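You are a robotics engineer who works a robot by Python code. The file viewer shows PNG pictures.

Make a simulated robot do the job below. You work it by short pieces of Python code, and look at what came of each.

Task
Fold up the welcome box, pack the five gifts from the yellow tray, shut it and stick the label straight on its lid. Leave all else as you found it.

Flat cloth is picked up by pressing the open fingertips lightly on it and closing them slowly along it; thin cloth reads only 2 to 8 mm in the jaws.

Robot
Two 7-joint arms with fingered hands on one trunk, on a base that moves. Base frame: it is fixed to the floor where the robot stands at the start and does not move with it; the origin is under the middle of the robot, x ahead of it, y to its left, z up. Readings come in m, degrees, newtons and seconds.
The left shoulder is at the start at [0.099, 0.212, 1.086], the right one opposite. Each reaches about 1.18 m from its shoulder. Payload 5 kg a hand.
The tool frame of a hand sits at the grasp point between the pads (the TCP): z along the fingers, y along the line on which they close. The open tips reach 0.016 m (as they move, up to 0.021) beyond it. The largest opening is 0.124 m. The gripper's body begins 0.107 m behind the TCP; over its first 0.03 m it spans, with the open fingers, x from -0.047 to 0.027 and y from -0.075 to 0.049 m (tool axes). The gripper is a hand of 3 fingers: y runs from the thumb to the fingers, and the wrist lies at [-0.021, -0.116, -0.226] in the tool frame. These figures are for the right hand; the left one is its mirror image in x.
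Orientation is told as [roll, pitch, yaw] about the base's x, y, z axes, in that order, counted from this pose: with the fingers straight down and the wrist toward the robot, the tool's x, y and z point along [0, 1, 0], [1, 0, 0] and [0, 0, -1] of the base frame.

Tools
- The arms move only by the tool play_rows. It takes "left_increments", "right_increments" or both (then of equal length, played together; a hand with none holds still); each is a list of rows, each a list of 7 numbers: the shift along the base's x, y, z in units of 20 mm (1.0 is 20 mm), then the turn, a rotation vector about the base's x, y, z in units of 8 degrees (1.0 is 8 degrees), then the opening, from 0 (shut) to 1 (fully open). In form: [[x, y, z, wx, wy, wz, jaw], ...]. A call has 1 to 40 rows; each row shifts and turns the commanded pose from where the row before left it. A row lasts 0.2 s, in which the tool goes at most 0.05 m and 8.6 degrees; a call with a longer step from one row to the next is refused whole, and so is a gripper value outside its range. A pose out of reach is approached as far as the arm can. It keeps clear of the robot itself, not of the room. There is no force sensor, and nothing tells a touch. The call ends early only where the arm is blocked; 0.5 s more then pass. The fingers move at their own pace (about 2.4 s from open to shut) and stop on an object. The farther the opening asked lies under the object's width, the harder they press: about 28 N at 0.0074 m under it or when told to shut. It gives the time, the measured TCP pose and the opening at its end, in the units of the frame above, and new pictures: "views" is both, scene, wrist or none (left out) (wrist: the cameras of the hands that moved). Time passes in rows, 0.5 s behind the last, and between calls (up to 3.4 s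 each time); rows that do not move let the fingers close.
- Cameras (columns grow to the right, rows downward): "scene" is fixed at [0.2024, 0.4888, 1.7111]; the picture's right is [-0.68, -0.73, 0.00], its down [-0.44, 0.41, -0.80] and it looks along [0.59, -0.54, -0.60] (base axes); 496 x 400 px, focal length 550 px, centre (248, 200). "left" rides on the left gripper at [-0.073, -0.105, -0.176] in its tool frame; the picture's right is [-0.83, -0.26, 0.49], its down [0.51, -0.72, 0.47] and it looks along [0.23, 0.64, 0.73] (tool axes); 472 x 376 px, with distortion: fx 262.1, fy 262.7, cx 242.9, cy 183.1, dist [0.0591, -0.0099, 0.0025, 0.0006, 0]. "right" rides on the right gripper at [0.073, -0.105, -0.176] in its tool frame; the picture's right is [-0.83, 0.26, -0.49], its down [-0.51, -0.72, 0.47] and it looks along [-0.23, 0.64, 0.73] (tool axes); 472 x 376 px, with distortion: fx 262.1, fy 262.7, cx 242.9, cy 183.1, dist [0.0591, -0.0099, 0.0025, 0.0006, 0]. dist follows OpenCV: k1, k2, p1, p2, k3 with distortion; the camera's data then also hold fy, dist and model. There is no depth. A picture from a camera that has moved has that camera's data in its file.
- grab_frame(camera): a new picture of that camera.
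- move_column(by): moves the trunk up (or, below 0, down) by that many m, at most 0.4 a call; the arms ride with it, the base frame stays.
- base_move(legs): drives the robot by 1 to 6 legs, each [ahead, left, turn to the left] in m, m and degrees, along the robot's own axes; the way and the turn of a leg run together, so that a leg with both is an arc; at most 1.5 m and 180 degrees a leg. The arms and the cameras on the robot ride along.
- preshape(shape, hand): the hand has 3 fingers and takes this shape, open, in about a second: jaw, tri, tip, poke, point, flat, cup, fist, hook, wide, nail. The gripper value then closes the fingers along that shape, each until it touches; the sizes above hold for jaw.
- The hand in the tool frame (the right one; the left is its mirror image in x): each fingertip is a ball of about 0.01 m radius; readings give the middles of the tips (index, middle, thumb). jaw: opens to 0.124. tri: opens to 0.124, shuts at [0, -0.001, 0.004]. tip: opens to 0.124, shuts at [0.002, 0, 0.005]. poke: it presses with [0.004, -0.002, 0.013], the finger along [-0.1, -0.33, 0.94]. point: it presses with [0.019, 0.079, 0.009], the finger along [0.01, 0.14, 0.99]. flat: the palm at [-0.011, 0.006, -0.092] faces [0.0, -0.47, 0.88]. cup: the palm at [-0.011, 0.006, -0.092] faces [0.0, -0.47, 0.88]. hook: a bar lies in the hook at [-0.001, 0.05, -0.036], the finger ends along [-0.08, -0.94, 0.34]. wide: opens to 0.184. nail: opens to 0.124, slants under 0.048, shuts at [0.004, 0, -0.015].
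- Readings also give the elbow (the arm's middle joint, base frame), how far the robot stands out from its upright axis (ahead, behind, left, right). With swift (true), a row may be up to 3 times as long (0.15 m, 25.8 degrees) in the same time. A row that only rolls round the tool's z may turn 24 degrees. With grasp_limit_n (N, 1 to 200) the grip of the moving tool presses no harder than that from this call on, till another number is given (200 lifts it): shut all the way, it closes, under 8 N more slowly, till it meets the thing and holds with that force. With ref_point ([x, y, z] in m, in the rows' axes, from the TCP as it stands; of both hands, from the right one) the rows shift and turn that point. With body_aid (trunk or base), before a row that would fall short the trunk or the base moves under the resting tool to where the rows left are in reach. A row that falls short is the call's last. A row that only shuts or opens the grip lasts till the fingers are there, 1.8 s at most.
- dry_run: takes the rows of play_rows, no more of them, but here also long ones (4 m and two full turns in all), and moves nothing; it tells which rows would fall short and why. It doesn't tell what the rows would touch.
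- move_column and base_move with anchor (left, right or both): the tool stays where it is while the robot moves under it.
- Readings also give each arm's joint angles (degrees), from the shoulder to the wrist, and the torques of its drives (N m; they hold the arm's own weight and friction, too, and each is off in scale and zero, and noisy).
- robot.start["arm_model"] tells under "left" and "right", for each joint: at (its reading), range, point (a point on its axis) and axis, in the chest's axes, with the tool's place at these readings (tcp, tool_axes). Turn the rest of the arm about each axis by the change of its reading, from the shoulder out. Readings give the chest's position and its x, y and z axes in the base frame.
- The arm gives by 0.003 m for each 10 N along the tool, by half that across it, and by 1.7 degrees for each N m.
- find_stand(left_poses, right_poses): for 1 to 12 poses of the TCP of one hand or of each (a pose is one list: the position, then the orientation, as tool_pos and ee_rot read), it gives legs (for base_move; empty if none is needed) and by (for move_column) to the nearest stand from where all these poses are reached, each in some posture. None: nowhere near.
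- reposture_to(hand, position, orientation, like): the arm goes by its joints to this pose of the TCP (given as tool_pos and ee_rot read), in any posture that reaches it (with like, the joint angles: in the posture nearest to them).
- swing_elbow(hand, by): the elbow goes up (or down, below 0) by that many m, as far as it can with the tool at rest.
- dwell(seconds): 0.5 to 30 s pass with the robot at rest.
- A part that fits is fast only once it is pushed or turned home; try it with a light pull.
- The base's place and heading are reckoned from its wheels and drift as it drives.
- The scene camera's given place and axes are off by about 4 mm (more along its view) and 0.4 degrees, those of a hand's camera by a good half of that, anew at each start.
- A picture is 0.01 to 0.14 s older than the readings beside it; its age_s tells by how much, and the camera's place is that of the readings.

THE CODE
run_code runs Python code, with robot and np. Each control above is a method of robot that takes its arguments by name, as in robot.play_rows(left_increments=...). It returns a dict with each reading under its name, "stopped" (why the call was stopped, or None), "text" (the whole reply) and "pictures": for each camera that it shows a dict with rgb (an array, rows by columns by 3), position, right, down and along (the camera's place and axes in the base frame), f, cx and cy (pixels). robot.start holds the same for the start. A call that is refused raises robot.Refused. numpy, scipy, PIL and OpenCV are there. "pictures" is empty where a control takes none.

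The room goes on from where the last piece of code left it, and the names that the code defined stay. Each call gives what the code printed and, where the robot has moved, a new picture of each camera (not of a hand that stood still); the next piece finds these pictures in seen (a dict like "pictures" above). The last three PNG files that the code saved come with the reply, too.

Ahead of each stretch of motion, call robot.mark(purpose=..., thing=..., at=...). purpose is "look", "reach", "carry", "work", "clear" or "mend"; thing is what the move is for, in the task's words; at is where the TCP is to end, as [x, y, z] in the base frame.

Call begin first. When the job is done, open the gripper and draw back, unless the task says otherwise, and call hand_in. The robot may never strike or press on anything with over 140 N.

Request:
begin()

```text
The code runs in /workdir/runs/start0.
clock: 0.0
left_tool_pos: [0.8304, 0.1912, 1.0033]
left_ee_rot: [0.1, 0.0, 0.1]
left_width: 0.1236
left_shape: jaw
left_fingertips: [[-0.0093, 0.07, 0.0033], [0.0158, 0.0707, 0.0051], [-0.0001, -0.0711, 0.0018]]
left_joint angles: [98.2, 29.2, -29.2, 102.6, 38.7, -108.8, 33.5]
left_joint torques: [40.14, 1.42, 10.65, 5.89, -0.55, 1.14, 0.23]
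left_elbow: [0.4898, 0.4286, 0.9156]
right_tool_pos: [0.6822, -0.4318, 1.015]
right_ee_rot: [0.1, -0.1, 0.0]
right_width: 0.1235
right_shape: jaw
right_fingertips: [[0.0091, 0.071, 0.0046], [-0.0155, 0.0715, 0.0056], [0.0003, -0.0722, 0.0027]]
right_joint angles: [26.5, 114.8, 13.9, 116.3, 90.9, -51.2, 39.1]
right_joint torques: [20.4, 29.84, 15.4, -9.03, -0.28, 0.95, 0.34]
right_elbow: [0.1668, -0.6428, 1.2869]
trunk travel left (down, up): [-0.275, 0.288]
robot x, y, heading: [-0.0022, 0.001, -0.3]
stands out: [0.926, 0.297, 0.523, 0.737]
chest position: [0.0836, 0.0, 1.0977]
chest axes: [[0.8074, 0.0, -0.59], [0.0, 1.0, 0.0], [0.59, 0.0, 0.8074]]
at 0 s; pictures: scene, right, left
```

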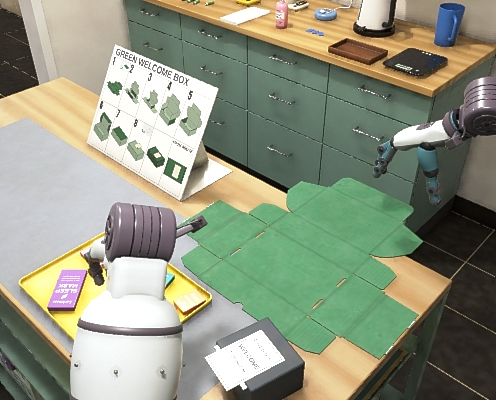

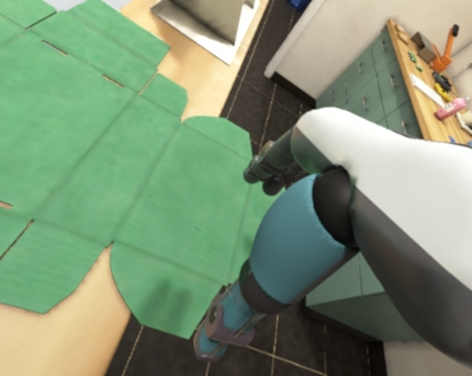

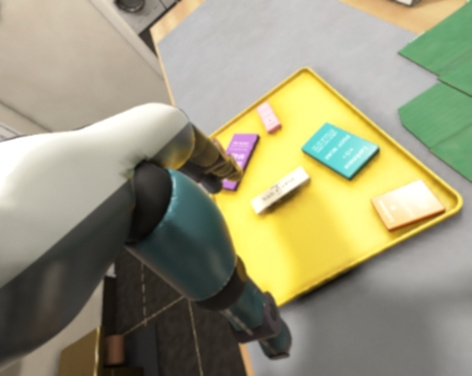

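```python
import numpy as np, cv2, json
from PIL import Image
st=robot.start
print(st.keys())
for k,v in st['pictures'].items():
    print(k,{a:(b if a!='rgb' else b.shape) for a,b in v.items()})
print(json.dumps(st['arm_model'],default=str)[:4000])
def up(img,box,s,name):
    x0,y0,x1,y1=box
    c=img[y0:y1,x0:x1]
    c=cv2.resize(c,None,fx=s,fy=s,interpolation=cv2.INTER_CUBIC)
    Image.fromarray(c).save(name)
sc=st['pictures']['scene']['rgb']
up(sc,(75,35,245,210),6,'card.png')
up(sc,(165,165,440,400),4,'blank.png')
up(sc,(0,0,496,400),2.4,'all.png')
```

```text
dict_keys(['stopped', 'text', 'clock', 'left_tool_pos', 'left_ee_rot', 'left_width', 'left_shape', 'left_fingertips', 'left_joint angles', 'left_joint torques', 'left_elbow', 'right_tool_pos', 'right_ee_rot', 'right_width', 'right_shape', 'right_fingertips', 'right_joint angles', 'right_joint torques', 'right_elbow', 'trunk travel left (down, up)', 'robot x, y, heading', 'stands out', 'chest position', 'chest axes', 'pictures', 'arm_model'])
scene {'position': array([0.2024, 0.4888, 1.7111]), 'right': array([-0.6795, -0.7337,  0.    ]), 'down': array([-0.4399,  0.4074, -0.8003]), 'along': array([ 0.5872, -0.5438, -0.5996]), 'f': 549.5, 'cx': 248.0, 'cy': 200.0, 'age_s': 0.031, 'rgb': (400, 496, 3)}
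right {'position': array([ 0.5769, -0.359 ,  1.1913]), 'right': array([ 0.2624, -0.8303,  0.4916]), 'down': array([-0.7221, -0.5069, -0.4709]), 'along': array([ 0.6401, -0.2314, -0.7325]), 'f': 262.1, 'cx': 242.9, 'cy': 183.1, 'fy': 262.7, 'dist': array([ 0.0591, -0.0099,  0.0025,  0.0006,  0.    ]), 'model': 'radial', 'age_s': 0.035, 'rgb': (376, 472, 3)}
left {'position': array([0.7264, 0.1189, 1.1794]), 'right': array([-0.263 , -0.8305, -0.491 ]), 'down': array([-0.7209,  0.5073, -0.4722]), 'along': array([ 0.6412,  0.2298, -0.7322]), 'f': 262.1, 'cx': 242.9, 'cy': 183.1, 'fy': 262.7, 'dist': array([ 0.0591, -0.0099,  0.0025,  0.0006,  0.    ]), 'model': 'radial', 'age_s': 0.053, 'rgb': (376, 472, 3)}
{"left": {"at": [98.19, 29.2, -29.21, 102.64, 38.73, -108.83, 33.49], "range": [[-66.0, 170.0], [-23.0, 147.0], [-147.0, 147.0], [2.0, 144.0], [-164.0, 164.0], [-115.0, 115.0], [-172.0, 172.0]], "point": [[0.02, 0.1279, 0.0], [0.02, 0.2117, 0.0], [0.144, 0.2817, 0.0178], [0.4373, 0.4298, 0.0917], [0.4571, 0.3697, 0.2231], [0.433, 0.2129, 0.478], [0.4856, 0.2129, 0.4621]], "axis": [[0.0, -1.0, 0.0], [-0.1425, 0.0, 0.9898], [-0.864, -0.4879, -0.1244], [0.491, -0.7619, -0.4224], [0.0804, 0.5225, -0.8489], [-0.1596, -0.8339, -0.5284], [-0.9572, -0.0002, 0.2894]], "slides": [false, false, false, false, false, false, false], "tcp": [0.6596, 0.1916, 0.3643], "tool_axes": [[-0.0001, 1.0, 0.0002], [0.8072, 0.0, 0.5903], [0.5903, 0.0003, -0.8072]]}, "right": {"at": [26.48, 114.76, 13.89, 116.25, 90.87, -51.17, 39.12], "range": [[-66.0, 170.0], [-23.0, 147.0], [-147.0, 147.0], [2.0, 144.0], [-164.0, 164.0], [-115.0, 115.0], [-172.0, 172.0]], "point": [[0.02, -0.128, 0.0], [0.02, -0.2117, 0.0], [-0.0068, -0.3421, 0.0538], [-0.0416, -0.6426, 0.2019], [0.0741, -0.6007, 0.2801], [0.3067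, -0.453, 0.3995], [0.3593, -0.453, 0.3836]], "axis": [[0.0, -1.0, 0.0], [-0.895, 0.0, -0.446], [-0.1868, -0.9081, 0.3748], [-0.6081, 0.4065, 0.6819], [0.7746, 0.4918, 0.3975], [0.183, -0.776, 0.6035], [0.9573, 0.0008, -0.2892]], "slides": [false, false, false, false, false, false, false], "tcp": [0.5333, -0.4314, 0.2858], "tool_axes": [[-0.0007, 1.0, 0.0006], [0.8071, 0.0002, 0.5904], [0.5904, 0.0009, -0.8071]]}}
at 0 s; pictures: card.png, blank.png, all.png
```

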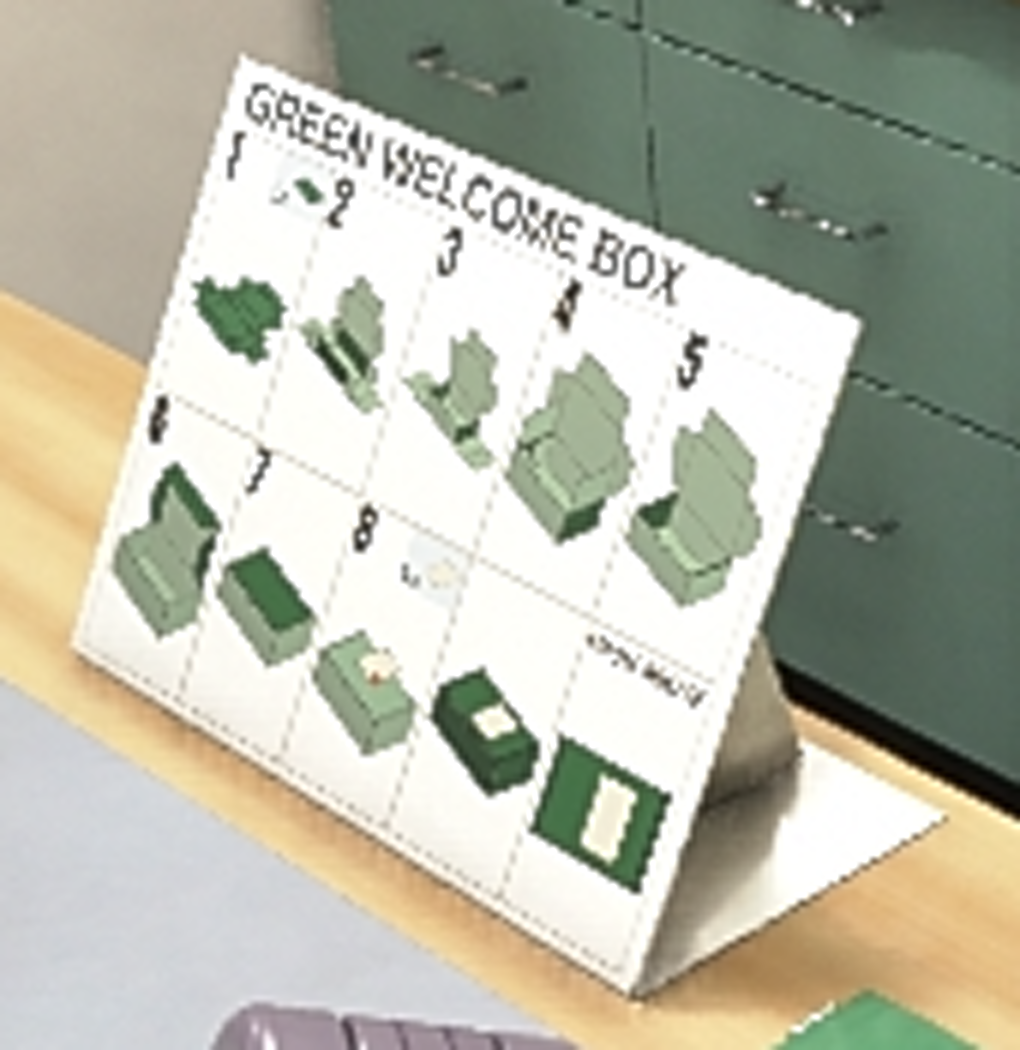

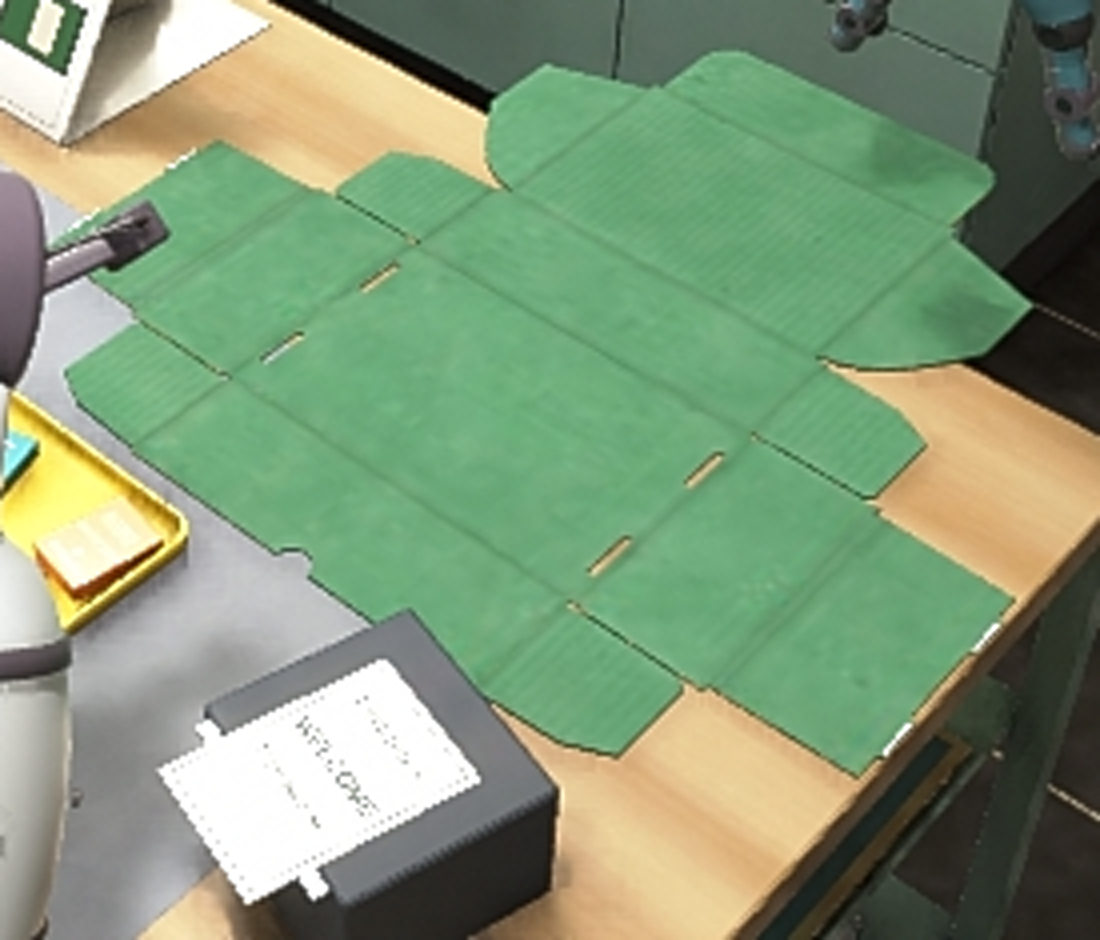

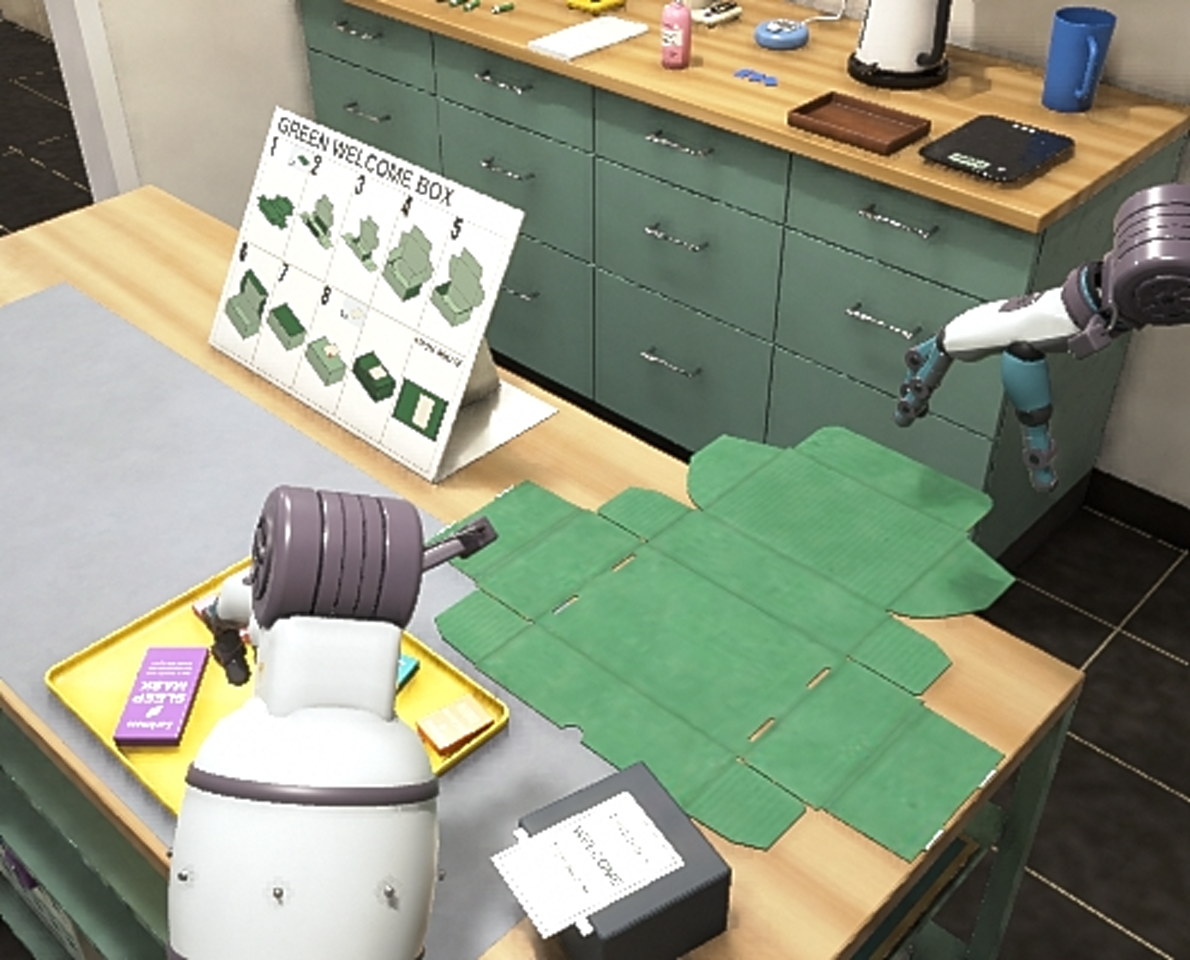

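```python
P0=st['pictures']
def Kof(c):
    return np.array([[c['f'],0,c['cx']],[0,c.get('fy',c['f']),c['cy']],[0,0,1.]])
def Rof(c): return np.array([c['right'],c['down'],c['along']],float)
def distof(c): return np.array(c.get('dist',np.zeros(5)),float)
def ray(c,uv):
    p=cv2.undistortPoints(np.array([[uv]],float),Kof(c),distof(c))[0,0]
    d=Rof(c).T@np.array([p[0],p[1],1.]); return d/np.linalg.norm(d)
def onz(c,uv,z):
    d=ray(c,uv); o=np.array(c['position']); return o+d*(z-o[2])/d[2]
def proj(c,X):
    X=np.atleast_2d(np.array(X,float)); Y=(X-np.array(c['position']))@Rof(c).T
    p,_=cv2.projectPoints(Y,np.zeros(3),np.zeros(3),Kof(c),distof(c)); return p[:,0,:]
def tri(obs):
    A=np.zeros((3,3));b=np.zeros(3)
    for c,uv in obs:
        d=ray(c,uv);M=np.eye(3)-np.outer(d,d);A+=M;b+=M@np.array(c['position'])
    X=np.linalg.solve(A,b)
    return X,[float(np.linalg.norm(np.cross(X-np.array(c['position']),ray(c,uv)))) for c,uv in obs]
def upg(img,box,s,name,step=10):
    x0,y0,x1,y1=box
    c=cv2.resize(img[y0:y1,x0:x1],None,fx=s,fy=s,interpolation=cv2.INTER_CUBIC).copy()
    for x in range((x0//step+1)*step,x1,step):
        X=int((x-x0+.5)*s); cv2.line(c,(X,0),(X,8),(255,0,0),1)
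        if x%(2*step)==0: cv2.putText(c,str(x),(X-12,22),0,.4,(255,0,0),1)
    for y in range((y0//step+1)*step,y1,step):
        Y=int((y-y0+.5)*s); cv2.line(c,(0,Y),(8,Y),(255,0,0),1)
        if y%(2*step)==0: cv2.putText(c,str(y),(10,Y+4),0,.4,(255,0,0),1)
    Image.fromarray(c).save(name)
up(P0['right']['rgb'],(0,0,300,376),3,'r.png')
up(P0['left']['rgb'],(190,0,472,330),3.5,'l.png')
```

```text
at 0 s; pictures: r.png, l.png
```

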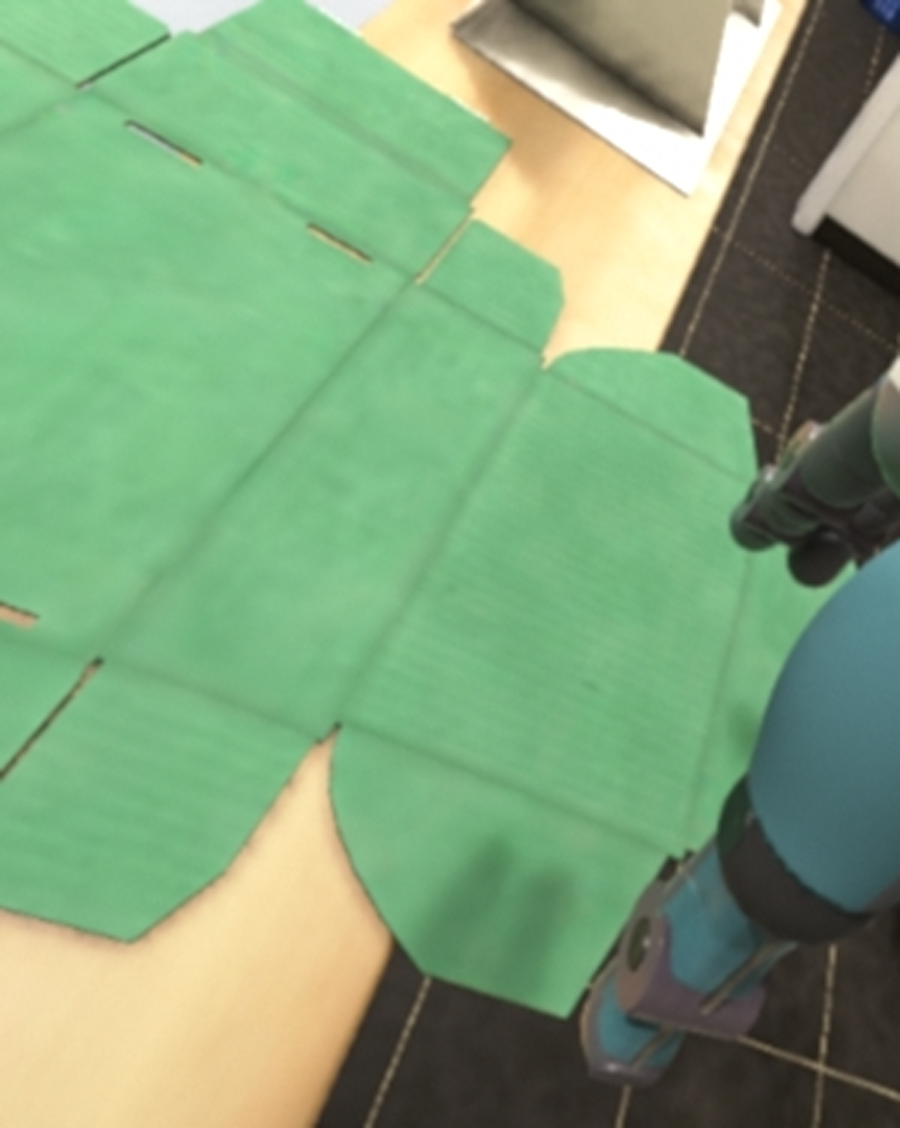

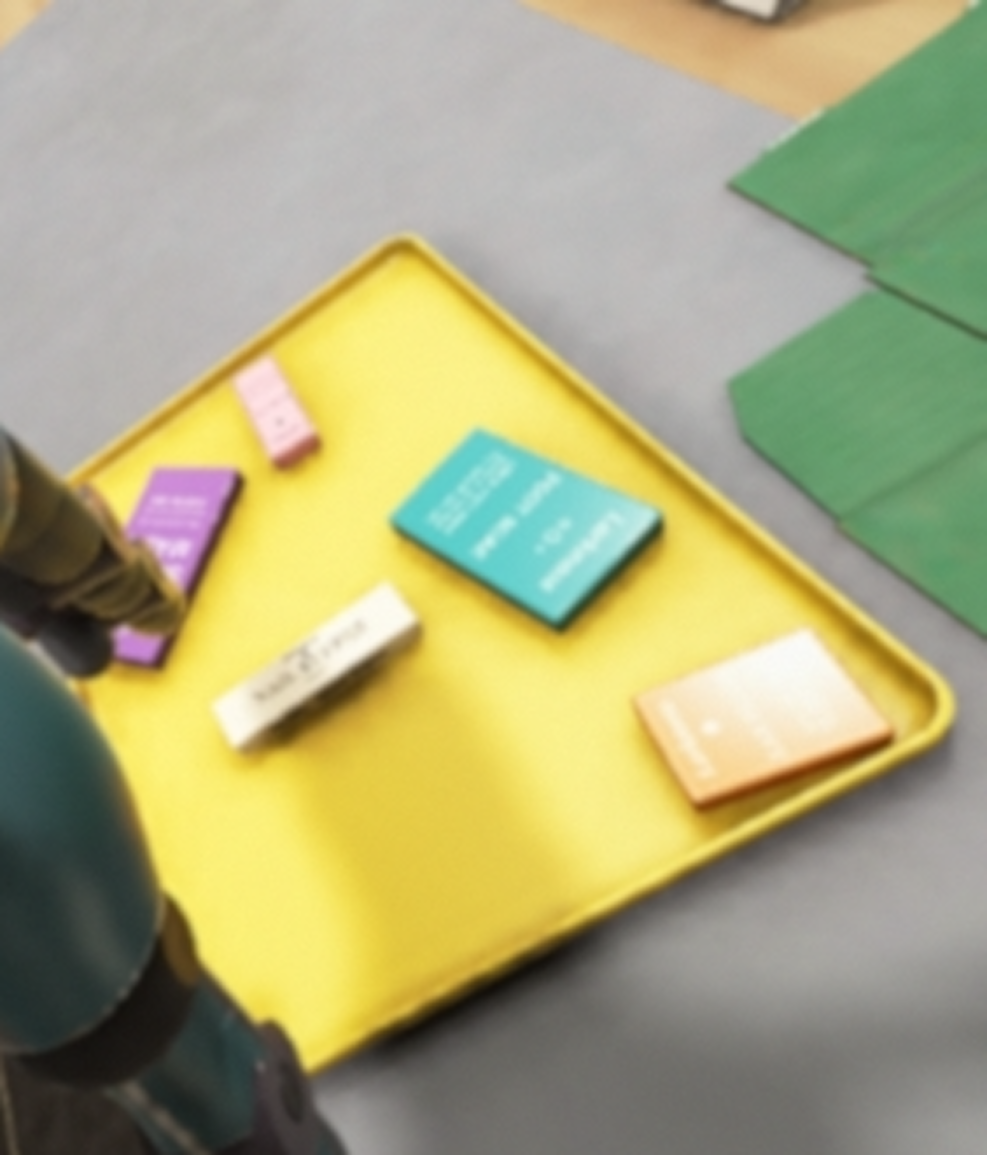

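```python
S=P0['scene'];Rr=P0['right'];Ll=P0['left']
def sb(X,Y): return (165+(X+.5)/4-.5,165+(Y+.5)/4-.5)
def rb(X,Y): return ((X+.5)/3-.5,(Y+.5)/3-.5)
def lb(X,Y): return (190+(X+.5)/3.5-.5,(Y+.5)/3.5-.5)
prs=[((415,242),(420,283)),((508,189),(545,368)),((753,435),(98,662)),((820,358),(338,726)),((925,446),(132,940)),((1032,306),(565,1016)),((222,142),(512,143)),((380,278),(340,244)),((282,347),(163,143)),((548,65),(748,398))]
for a,b in prs:
    X,e=tri([(S,sb(*a)),(Rr,rb(*b))]);print(X.round(4),np.round(e,4))
for a,b in [((66,372),(728,385)),((133,447),(838,525)),((188,525),(955,712)),((163,543),(893,732))]:
    X,e=tri([(S,sb(*a)),(Ll,lb(*b))]);print('L',X.round(4),np.round(e,4))
```

```text
[ 0.9199 -0.2456  0.8614] [0.0048 0.0048]
[ 0.9165 -0.3237  0.862 ] [0.0053 0.0053]
[ 0.674  -0.2626  0.8674] [0.0042 0.0042]
[ 0.6871 -0.3386  0.868 ] [0.0039 0.0039]
[ 0.6063 -0.3244  0.8683] [0.0035 0.0035]
[ 0.6285 -0.459   0.8748] [0.0032 0.0032]
[ 1.0772 -0.2251  0.8614] [0.0041 0.0041]
[ 0.9096 -0.2061  0.863 ] [0.0041 0.0041]
[ 0.9028 -0.1225  0.8638] [0.0044 0.0044]
[ 0.9919 -0.4401  0.8636] [0.0041 0.0041]
L [ 0.9585 -0.0115  0.8814] [0.001 0.001]
L [ 8.868e-01 -2.000e-04  8.838e-01] [0.0001 0.0001]
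L [0.8204 0.0173 0.8887] [0.0004 0.0004]
L [0.825  0.0296 0.8811] [0.0002 0.0002]
at 0 s; pictures: none, as the robot has not moved
```

```python
def ortho(c,z,xr,yr,res=0.001,grid=0.05):
    xs=np.arange(xr[1],xr[0],-res);ys=np.arange(yr[1],yr[0],-res)
    Xg,Yg=np.meshgrid(xs,ys,indexing='ij')
    pts=np.stack([Xg.ravel(),Yg.ravel(),np.full(Xg.size,z)],1)
    Y=(pts-np.array(c['position']))@Rof(c).T
    zz=np.maximum(Y[:,2],1e-3);x=Y[:,0]/zz;y=Y[:,1]/zz
    k=distof(c);r2=x*x+y*y;g=1+k[0]*r2+k[1]*r2*r2
    xd=x*g+2*k[2]*x*y+k[3]*(r2+2*x*x);yd=y*g+k[2]*(r2+2*y*y)+2*k[3]*x*y
    u=c['f']*xd+c['cx'];v=c.get('fy',c['f'])*yd+c['cy']
    u[(r2>3)|(Y[:,2]<0.01)]=-10
    im=cv2.remap(c['rgb'],u.reshape(Xg.shape).astype(np.float32),v.reshape(Xg.shape).astype(np.float32),cv2.INTER_CUBIC).copy()
    if grid:
        for x in np.arange(np.ceil(xr[0]/grid)*grid,xr[1],grid):
            r=int(round((xr[1]-x)/res));cv2.line(im,(0,r),(10,r),(255,0,0),1);cv2.putText(im,'%.2f'%x,(12,r+4),0,.4,(255,0,0),1)
            for y in np.arange(np.ceil(yr[0]/grid)*grid,yr[1],grid):
                cc=int(round((yr[1]-y)/res));cv2.drawMarker(im,(cc,r),(255,0,0),cv2.MARKER_CROSS,5,1)
        for y in np.arange(np.ceil(yr[0]/grid)*grid,yr[1],grid):
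            cc=int(round((yr[1]-y)/res));cv2.line(im,(cc,0),(cc,10),(255,0,0),1);cv2.putText(im,'%.2f'%y,(cc-15,22),0,.4,(255,0,0),1)
    return im
Image.fromarray(ortho(S,0.87,(0.4,1.4),(-0.65,0.5))).save('o1.png')
Image.fromarray(ortho(Rr,0.87,(0.4,1.4),(-0.65,0.5))).save('o2.png')
Image.fromarray(ortho(Ll,0.87,(0.4,1.4),(-0.65,0.5))).save('o3.png')
```

```text
at 0 s; pictures: o1.png, o2.png, o3.png
```

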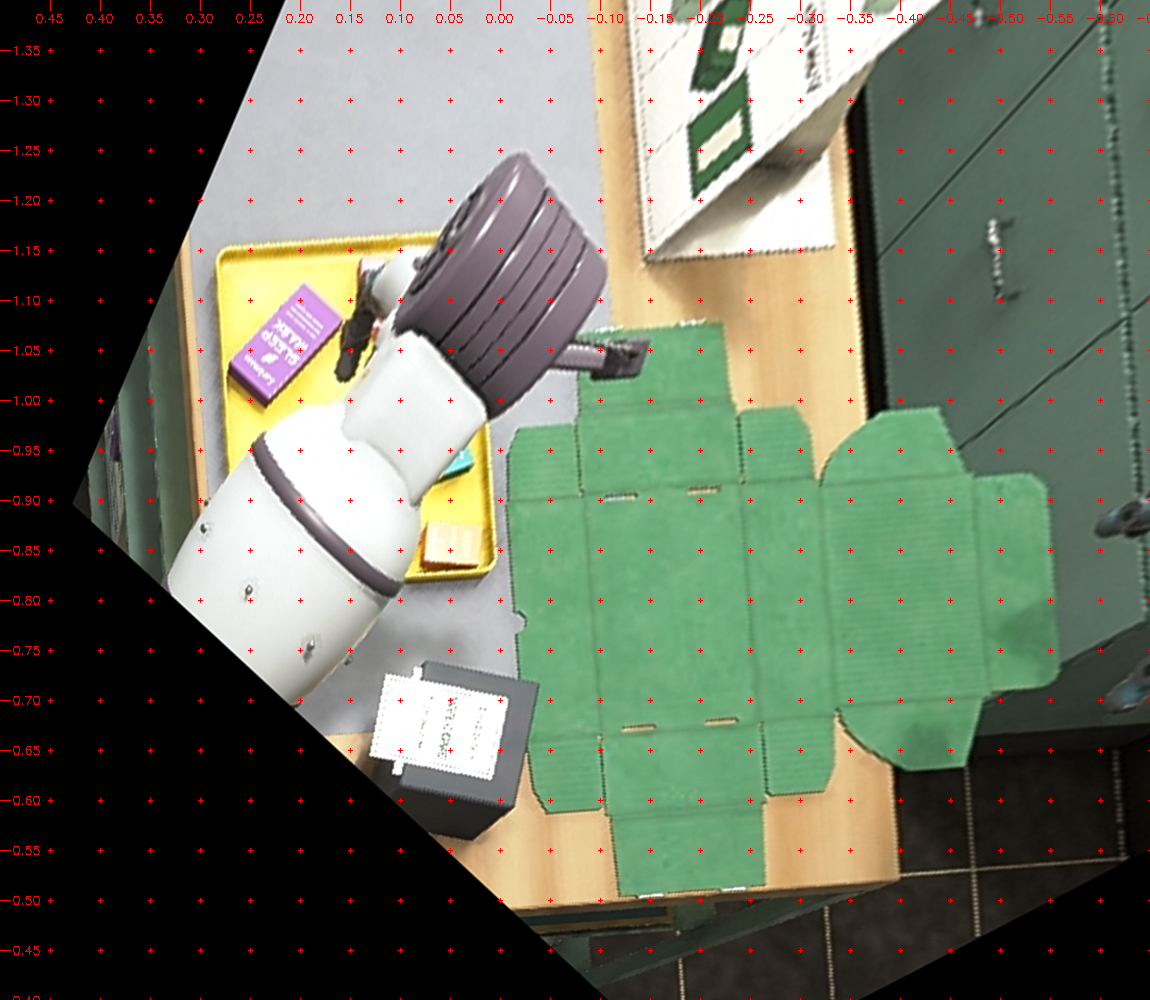

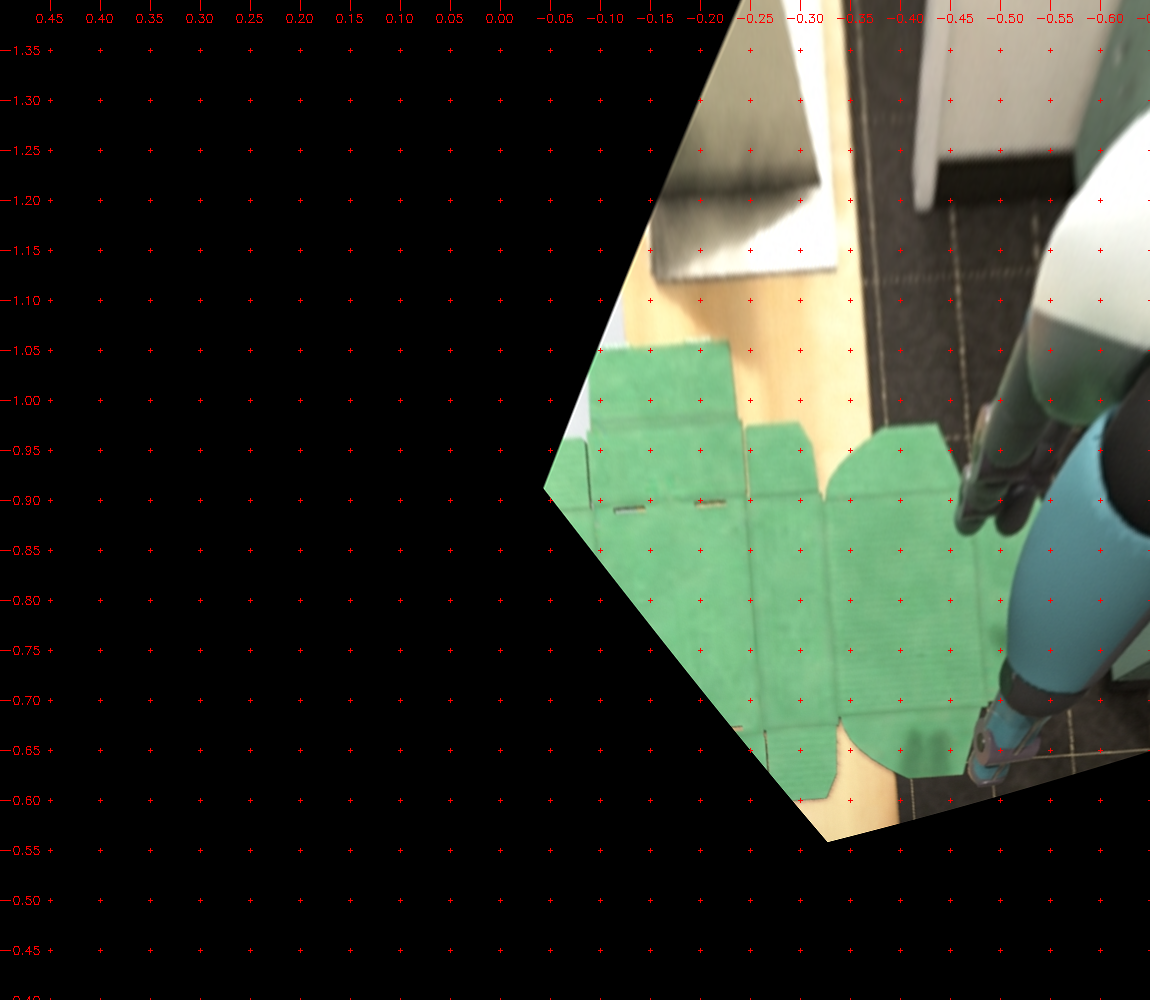

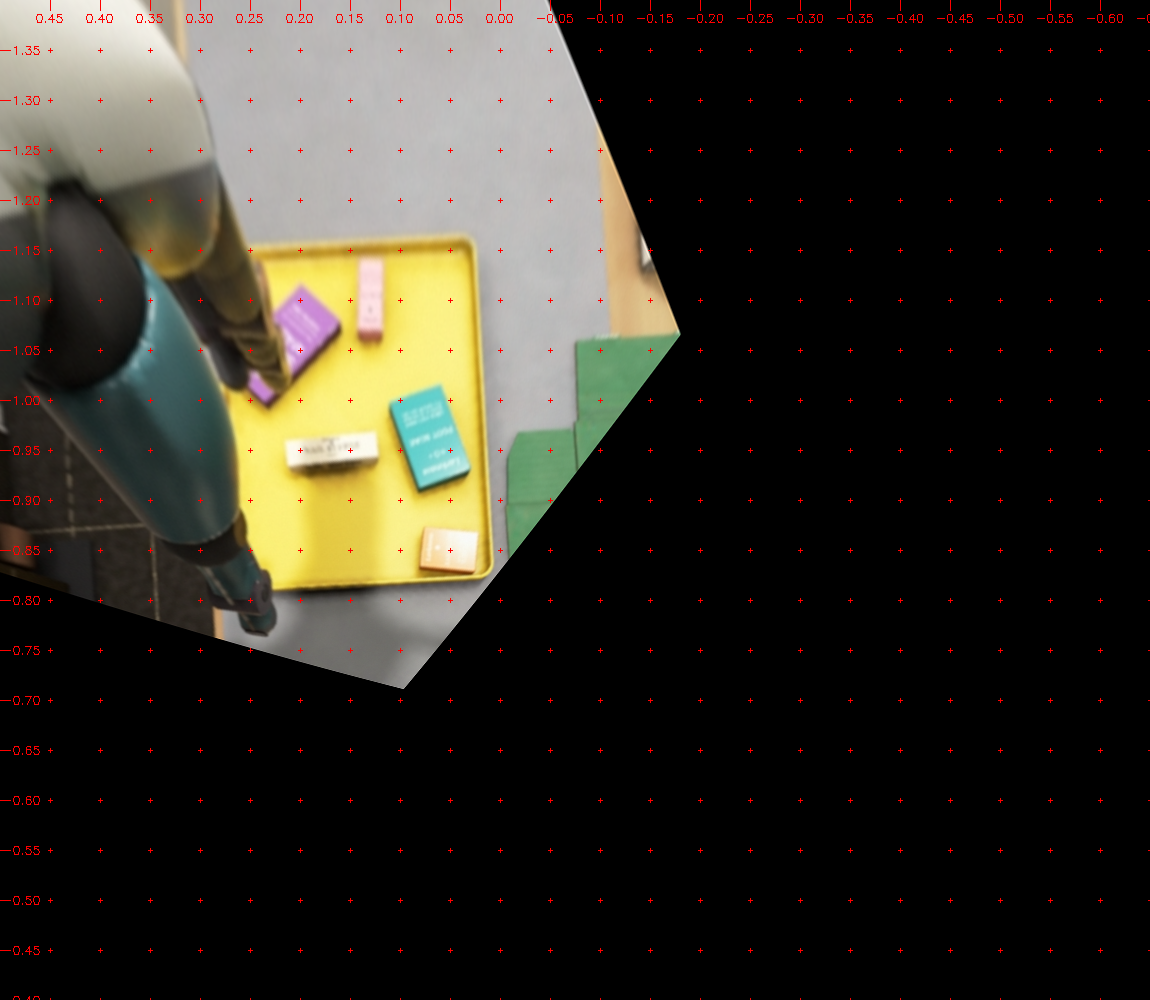

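```python
# average several frames to lessen grain
def avg(cam,n=8):
    fs=[robot.grab_frame(camera=cam) for _ in range(n)]
    c=dict(fs[0]['pictures'][cam])
    c['rgb']=np.mean([f['pictures'][cam]['rgb'].astype(float) for f in fs],0).round().astype(np.uint8)
    return c,fs[-1]
S,f=avg('scene');print(f['text'])
Rr,_=avg('right');Ll,_=avg('left')
def cb(X,Y): return (75+(X+.5)/6-.5,35+(Y+.5)/6-.5)
src=np.float32([cb(242,54),cb(862,318),cb(636,995),cb(72,645)])
dst=np.float32([[0,0],[1400,0],[1400,1000],[0,1000]])
H=cv2.getPerspectiveTransform(src,dst)
Image.fromarray(cv2.warpPerspective(S['rgb'],H,(1400,1000),flags=cv2.INTER_LANCZOS4)).save('card.png')
up(S['rgb'],(195,310,315,400),9,'printer.png')
```

```text
taken
at 0 s; pictures: card.png, printer.png
```

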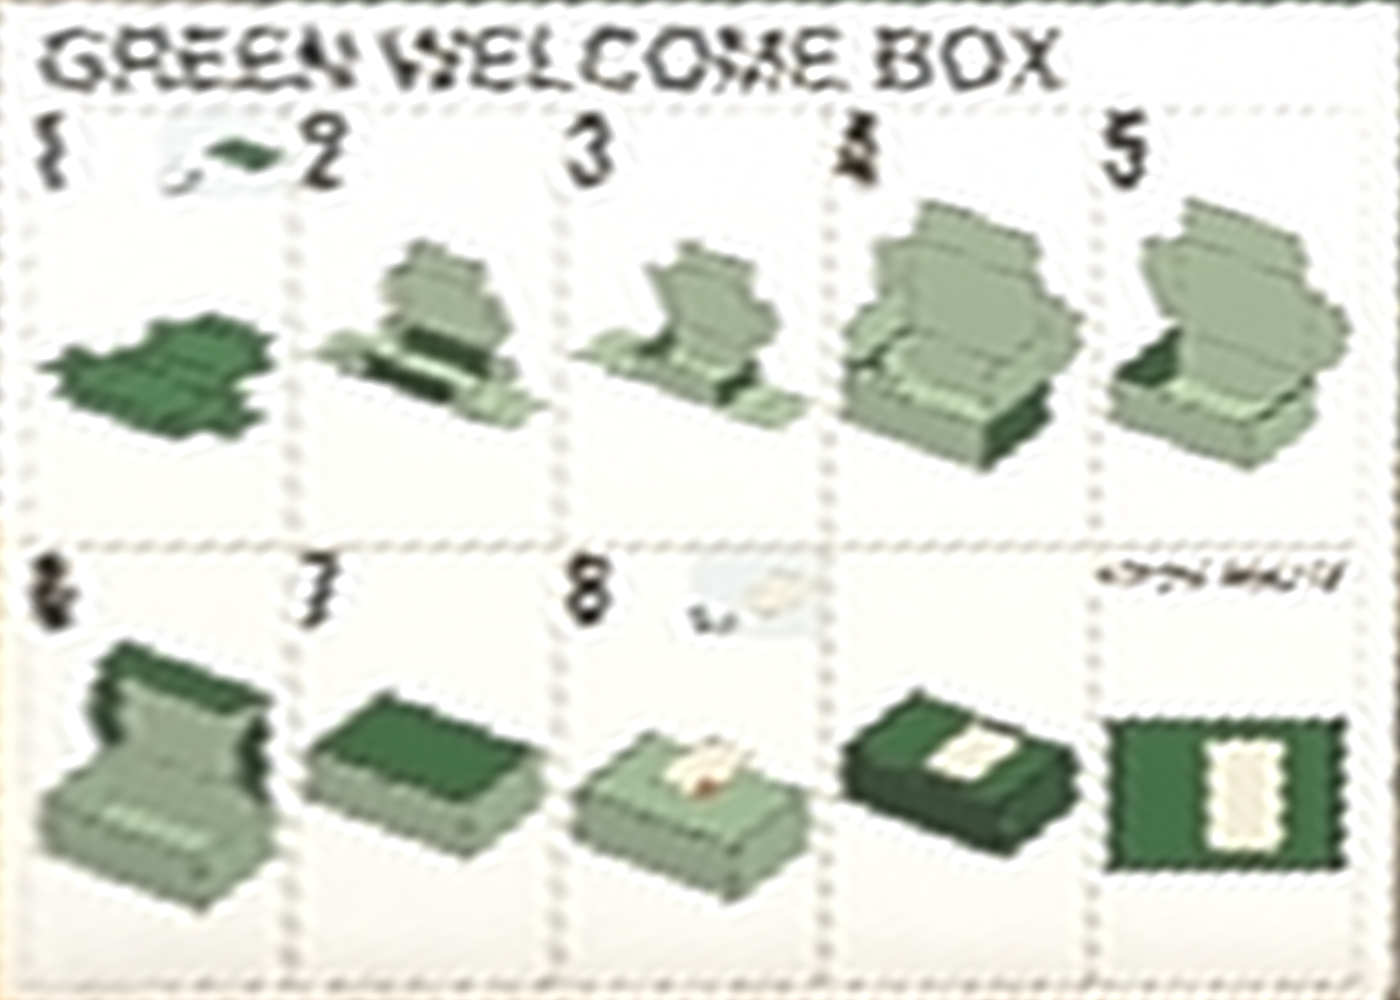

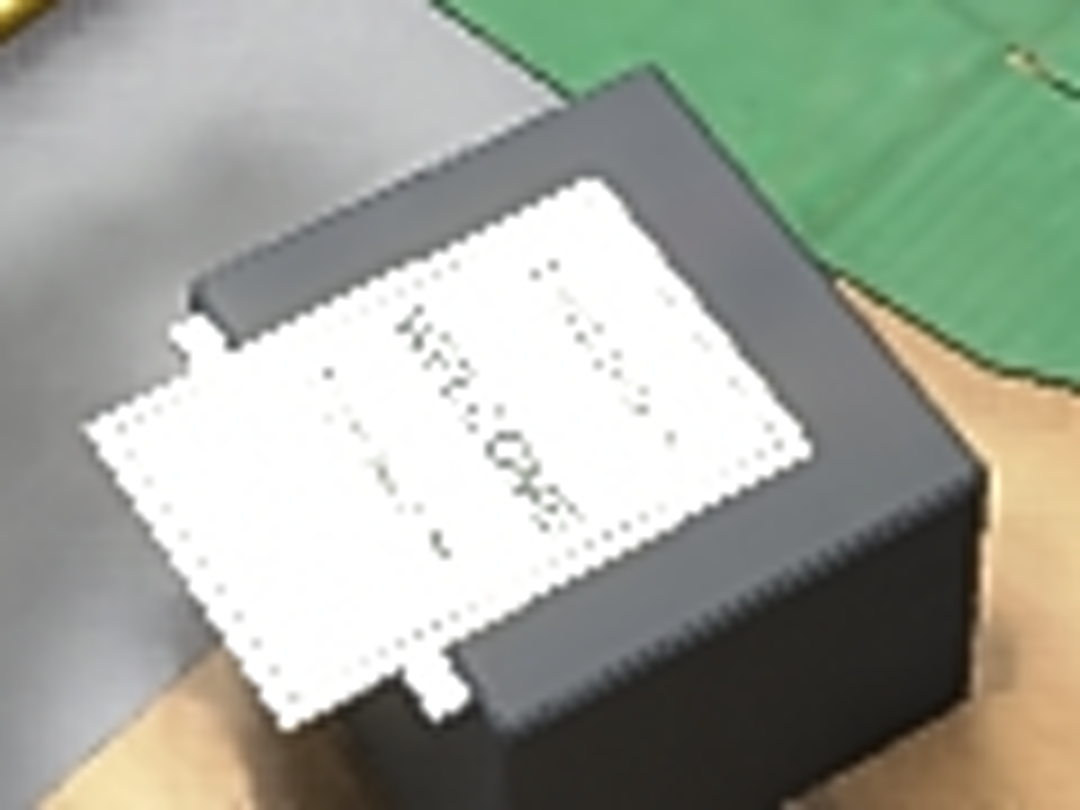

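```python
from scipy.optimize import least_squares
from scipy.spatial.transform import Rotation as Rot
def featimg(im):
    f=im.astype(np.float32)+8
    g=np.log(f[...,1])-0.7*np.log(f[...,0])-0.3*np.log(f[...,2])
    return cv2.GaussianBlur(g,(0,0),2)
def match(cA,cB,xy,z,h=0.018,s=0.022,res=0.0005):
    x,y=xy
    A=featimg(ortho(cA,z,(x-h,x+h),(y-h,y+h),res,0))
    B=featimg(ortho(cB,z,(x-h-s,x+h+s),(y-h-s,y+h+s),res,0))
    r=cv2.matchTemplate(B,A,cv2.TM_CCOEFF_NORMED)
    _,m,_,(j,i)=cv2.minMaxLoc(r)
    return np.array([x+s-i*res,y+s-j*res]),m
ptsR={'slotFL':(0.904,-0.121),'slotFR':(0.911,-0.204),'slitFR':(0.922,-0.241),'slitFL':(0.906,-0.082),'lidF':(0.92,-0.319),'earFRo':(0.994,-0.295),'earFRi':(0.992,-0.237),'innFR':(1.077,-0.222),'lflapF':(0.992,-0.439),'lflapF2':(0.99,-0.38),'slitNR':(0.677,-0.262),'lidN':(0.688,-0.336),'earNRo':(0.61,-0.324),'lflapN':(0.634,-0.465),'lflapN2':(0.631,-0.41)}
obs=[]
for k,p in ptsR.items():
    q,m=match(S,Rr,p,0.868)
    a=proj(S,[*p,0.868])[0];b=proj(Rr,[*q,0.868])[0]
    X,e=tri([(S,a),(Rr,b)]);print(k,(q-p).round(4),round(m,2),X.round(4),np.round(e,4))
    obs.append((k,'R',a,b,m))
ptsL={'earFLo':(0.972,-0.015),'earFLo2':(0.947,-0.008),'earFLi':(0.977,-0.075),'tray':(0.83,0.012),'orange':(0.852,0.05)}
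for k,p in ptsL.items():
    q,m=match(S,Ll,p,0.868,h=0.014,s=0.015)
    a=proj(S,[*p,0.868])[0];b=proj(Ll,[*q,0.868])[0]
    X,e=tri([(S,a),(Ll,b)]);print(k,(q-p).round(4),round(m,2),X.round(4),np.round(e,4))
    obs.append((k,'L',a,b,m))
up(S['rgb'],(365,65,496,215),7,'hand.png')
up(Ll['rgb'],(372,0,472,200),6,'l.png')
```

```text
slotFL [-0.012 -0.007] 0.98 [ 0.903  -0.1225  0.8627] [0.0042 0.0042]
slotFR [-0.013 -0.005] 0.99 [ 0.9097 -0.2055  0.8627] [0.0045 0.0045]
slitFR [-0.013 -0.006] 0.5 [ 0.9223 -0.244   0.861 ] [0.0043 0.0043]
slitFL [-0.012 -0.008] 0.79 [ 0.9051 -0.0835  0.8626] [0.0042 0.0042]
lidF [-0.0155 -0.002 ] 0.96 [ 0.918  -0.3204  0.8621] [0.0054 0.0054]
earFRo [-0.0155 -0.0015] 1.0 [ 0.9924 -0.2956  0.8628] [0.0048 0.0048]
earFRi [-0.014  -0.0045] 0.96 [ 0.9921 -0.2388  0.862 ] [0.0042 0.0042]
innFR [-0.0175 -0.004 ] 1.0 [ 1.0767 -0.223   0.862 ] [0.0047 0.0047]
lflapF [-0.016  0.005] 0.97 [ 0.9879 -0.4367  0.865 ] [0.0052 0.0052]
lflapF2 [-0.022   0.0025] 0.85 [ 0.9862 -0.3794  0.862 ] [0.0071 0.0071]
slitNR [-0.0085 -0.0045] 0.58 [ 0.6738 -0.2643  0.8651] [0.0044 0.0044]
lidN [-0.009 -0.001] 0.96 [ 0.6834 -0.3359  0.8678] [0.0043 0.0043]
earNRo [-0.007  -0.0005] 0.99 [ 0.606  -0.3234  0.8694] [0.0034 0.0034]
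lflapN [-0.006  0.009] 0.92 [ 0.627  -0.4521  0.8797] [0.001 0.001]
lflapN2 [-0.0045  0.0015] 0.98 [ 0.6278 -0.4074  0.8709] [0.0019 0.0019]
earFLo [-0.0045  0.0005] 1.0 [ 0.9603 -0.009   0.8791] [0.0015 0.0015]
earFLo2 [-0.0035  0.0005] 1.0 [ 0.9375 -0.0029  0.8777] [0.001 0.001]
earFLi [-0.005   0.0015] 0.99 [ 0.9416 -0.0494  0.9066] [0.0002 0.0002]
tray [-0.004  0.002] 0.88 [0.823  0.0173 0.8774] [0.0001 0.0001]
orange [-0.007 -0.011] 0.95 [0.8489 0.0443 0.8673] [0.0065 0.0065]
at 0 s; pictures: hand.png, l.png
```

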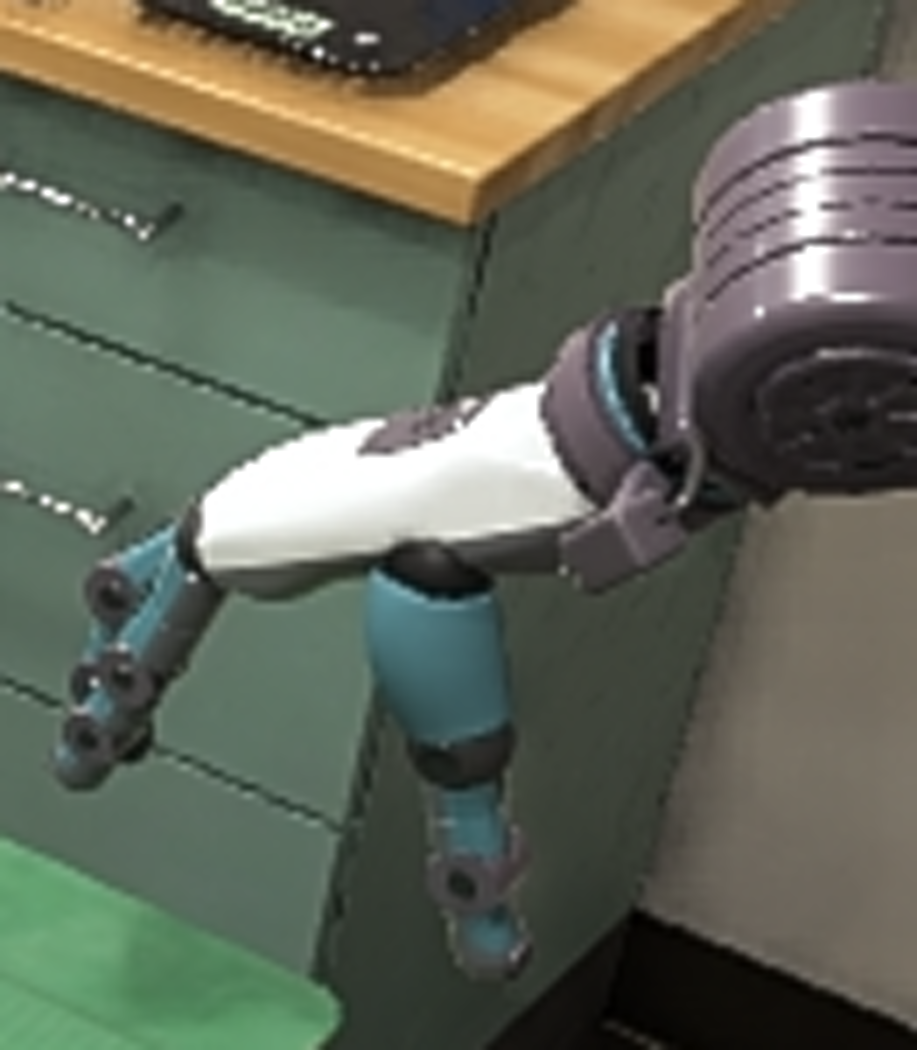

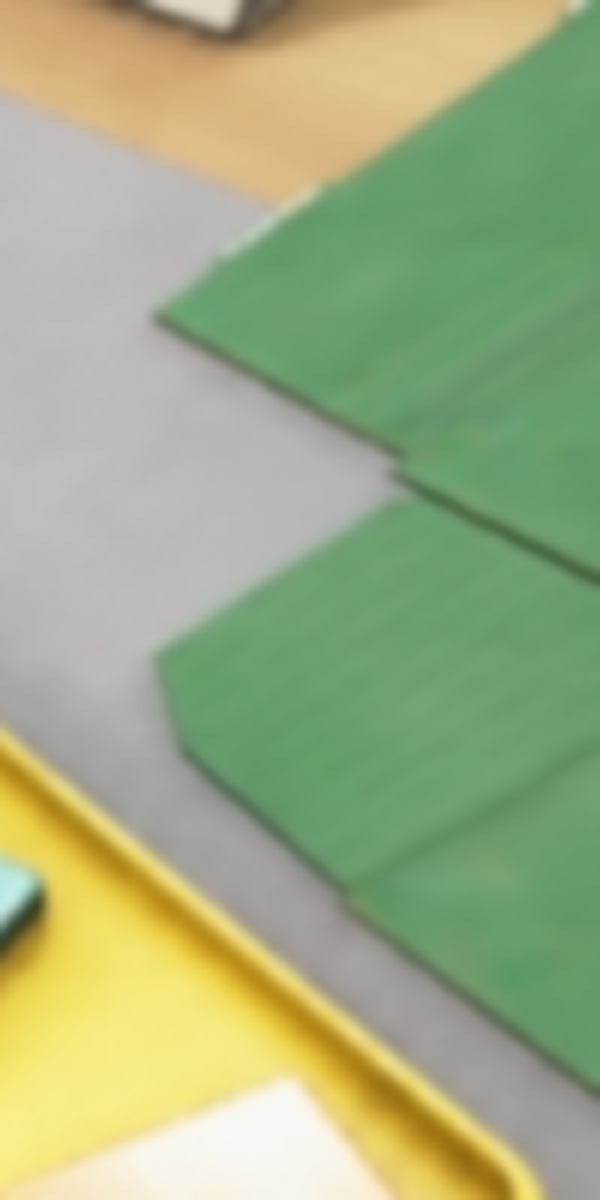

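```python
R0=np.array([[0,1,0],[1,0,0],[0,0,-1]],float).T  # columns: tool x,y,z in base at rpy=0
def Rrpy(rpy): return Rot.from_euler('xyz',rpy,degrees=True).as_matrix()@R0
def rpyR(R): return Rot.from_matrix(R@R0.T).as_euler('xyz',degrees=True)
def pose(r,h): return np.array(r[h+'_tool_pos'],float),Rrpy(r[h+'_ee_rot'])
def tips(r,h):
    p,R=pose(r,h);return p+np.array(r[h+'_fingertips'])@R.T
def overlay(c,box,s,circles=(),lines=(),name=None,pts=()):
    x0,y0,x1,y1=box
    im=cv2.resize(c['rgb'][y0:y1,x0:x1],None,fx=s,fy=s,interpolation=cv2.INTER_CUBIC).copy()
    def T(uv): return (int(round(((uv[0]-x0+.5)*s-.5)*16)),int(round(((uv[1]-y0+.5)*s-.5)*16)))
    o=np.array(c['position'])
    for X,rad in circles:
        d=np.array(X)-o;d/=np.linalg.norm(d);a=np.cross(d,[0.3,0.2,1]);a/=np.linalg.norm(a);b=np.cross(d,a)
        th=np.linspace(0,2*np.pi,24);Q=np.array(X)+rad*(np.outer(np.cos(th),a)+np.outer(np.sin(th),b))
        uv=proj(c,Q)
        for i in range(23): cv2.line(im,T(uv[i]),T(uv[i+1]),(255,0,0),1,cv2.LINE_AA,4)
    for ln in lines:
        A,B=np.array(ln[0]),np.array(ln[1]);col=ln[2] if len(ln)>2 else (255,0,255)
        Q=A+np.outer(np.linspace(0,1,10),B-A)
        Y=(Q-o)@Rof(c).T
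        ok=(Y[:,2]>0.02)&((Y[:,0]**2+Y[:,1]**2)<3*Y[:,2]**2)
        uv=proj(c,Q)
        for i in range(9):
            if ok[i] and ok[i+1]: cv2.line(im,T(uv[i]),T(uv[i+1]),col,1,cv2.LINE_AA,4)
    for X in pts:
        cv2.circle(im,T(proj(c,X)[0]),40,(255,255,0),-1,cv2.LINE_AA,4)
    if name: Image.fromarray(im).save(name)
    return im
overlay(S,(365,130,465,215),10,[(t,0.01) for t in tips(st,'right')],name='a.png')
overlay(Rr,(160,120,330,376),4,[(t,0.01) for t in tips(st,'right')],name='b.png')
overlay(Ll,(150,120,330,376),4,[(t,0.01) for t in tips(st,'left')],name='c.png');
```

```text
at 0 s; pictures: a.png, b.png, c.png
```

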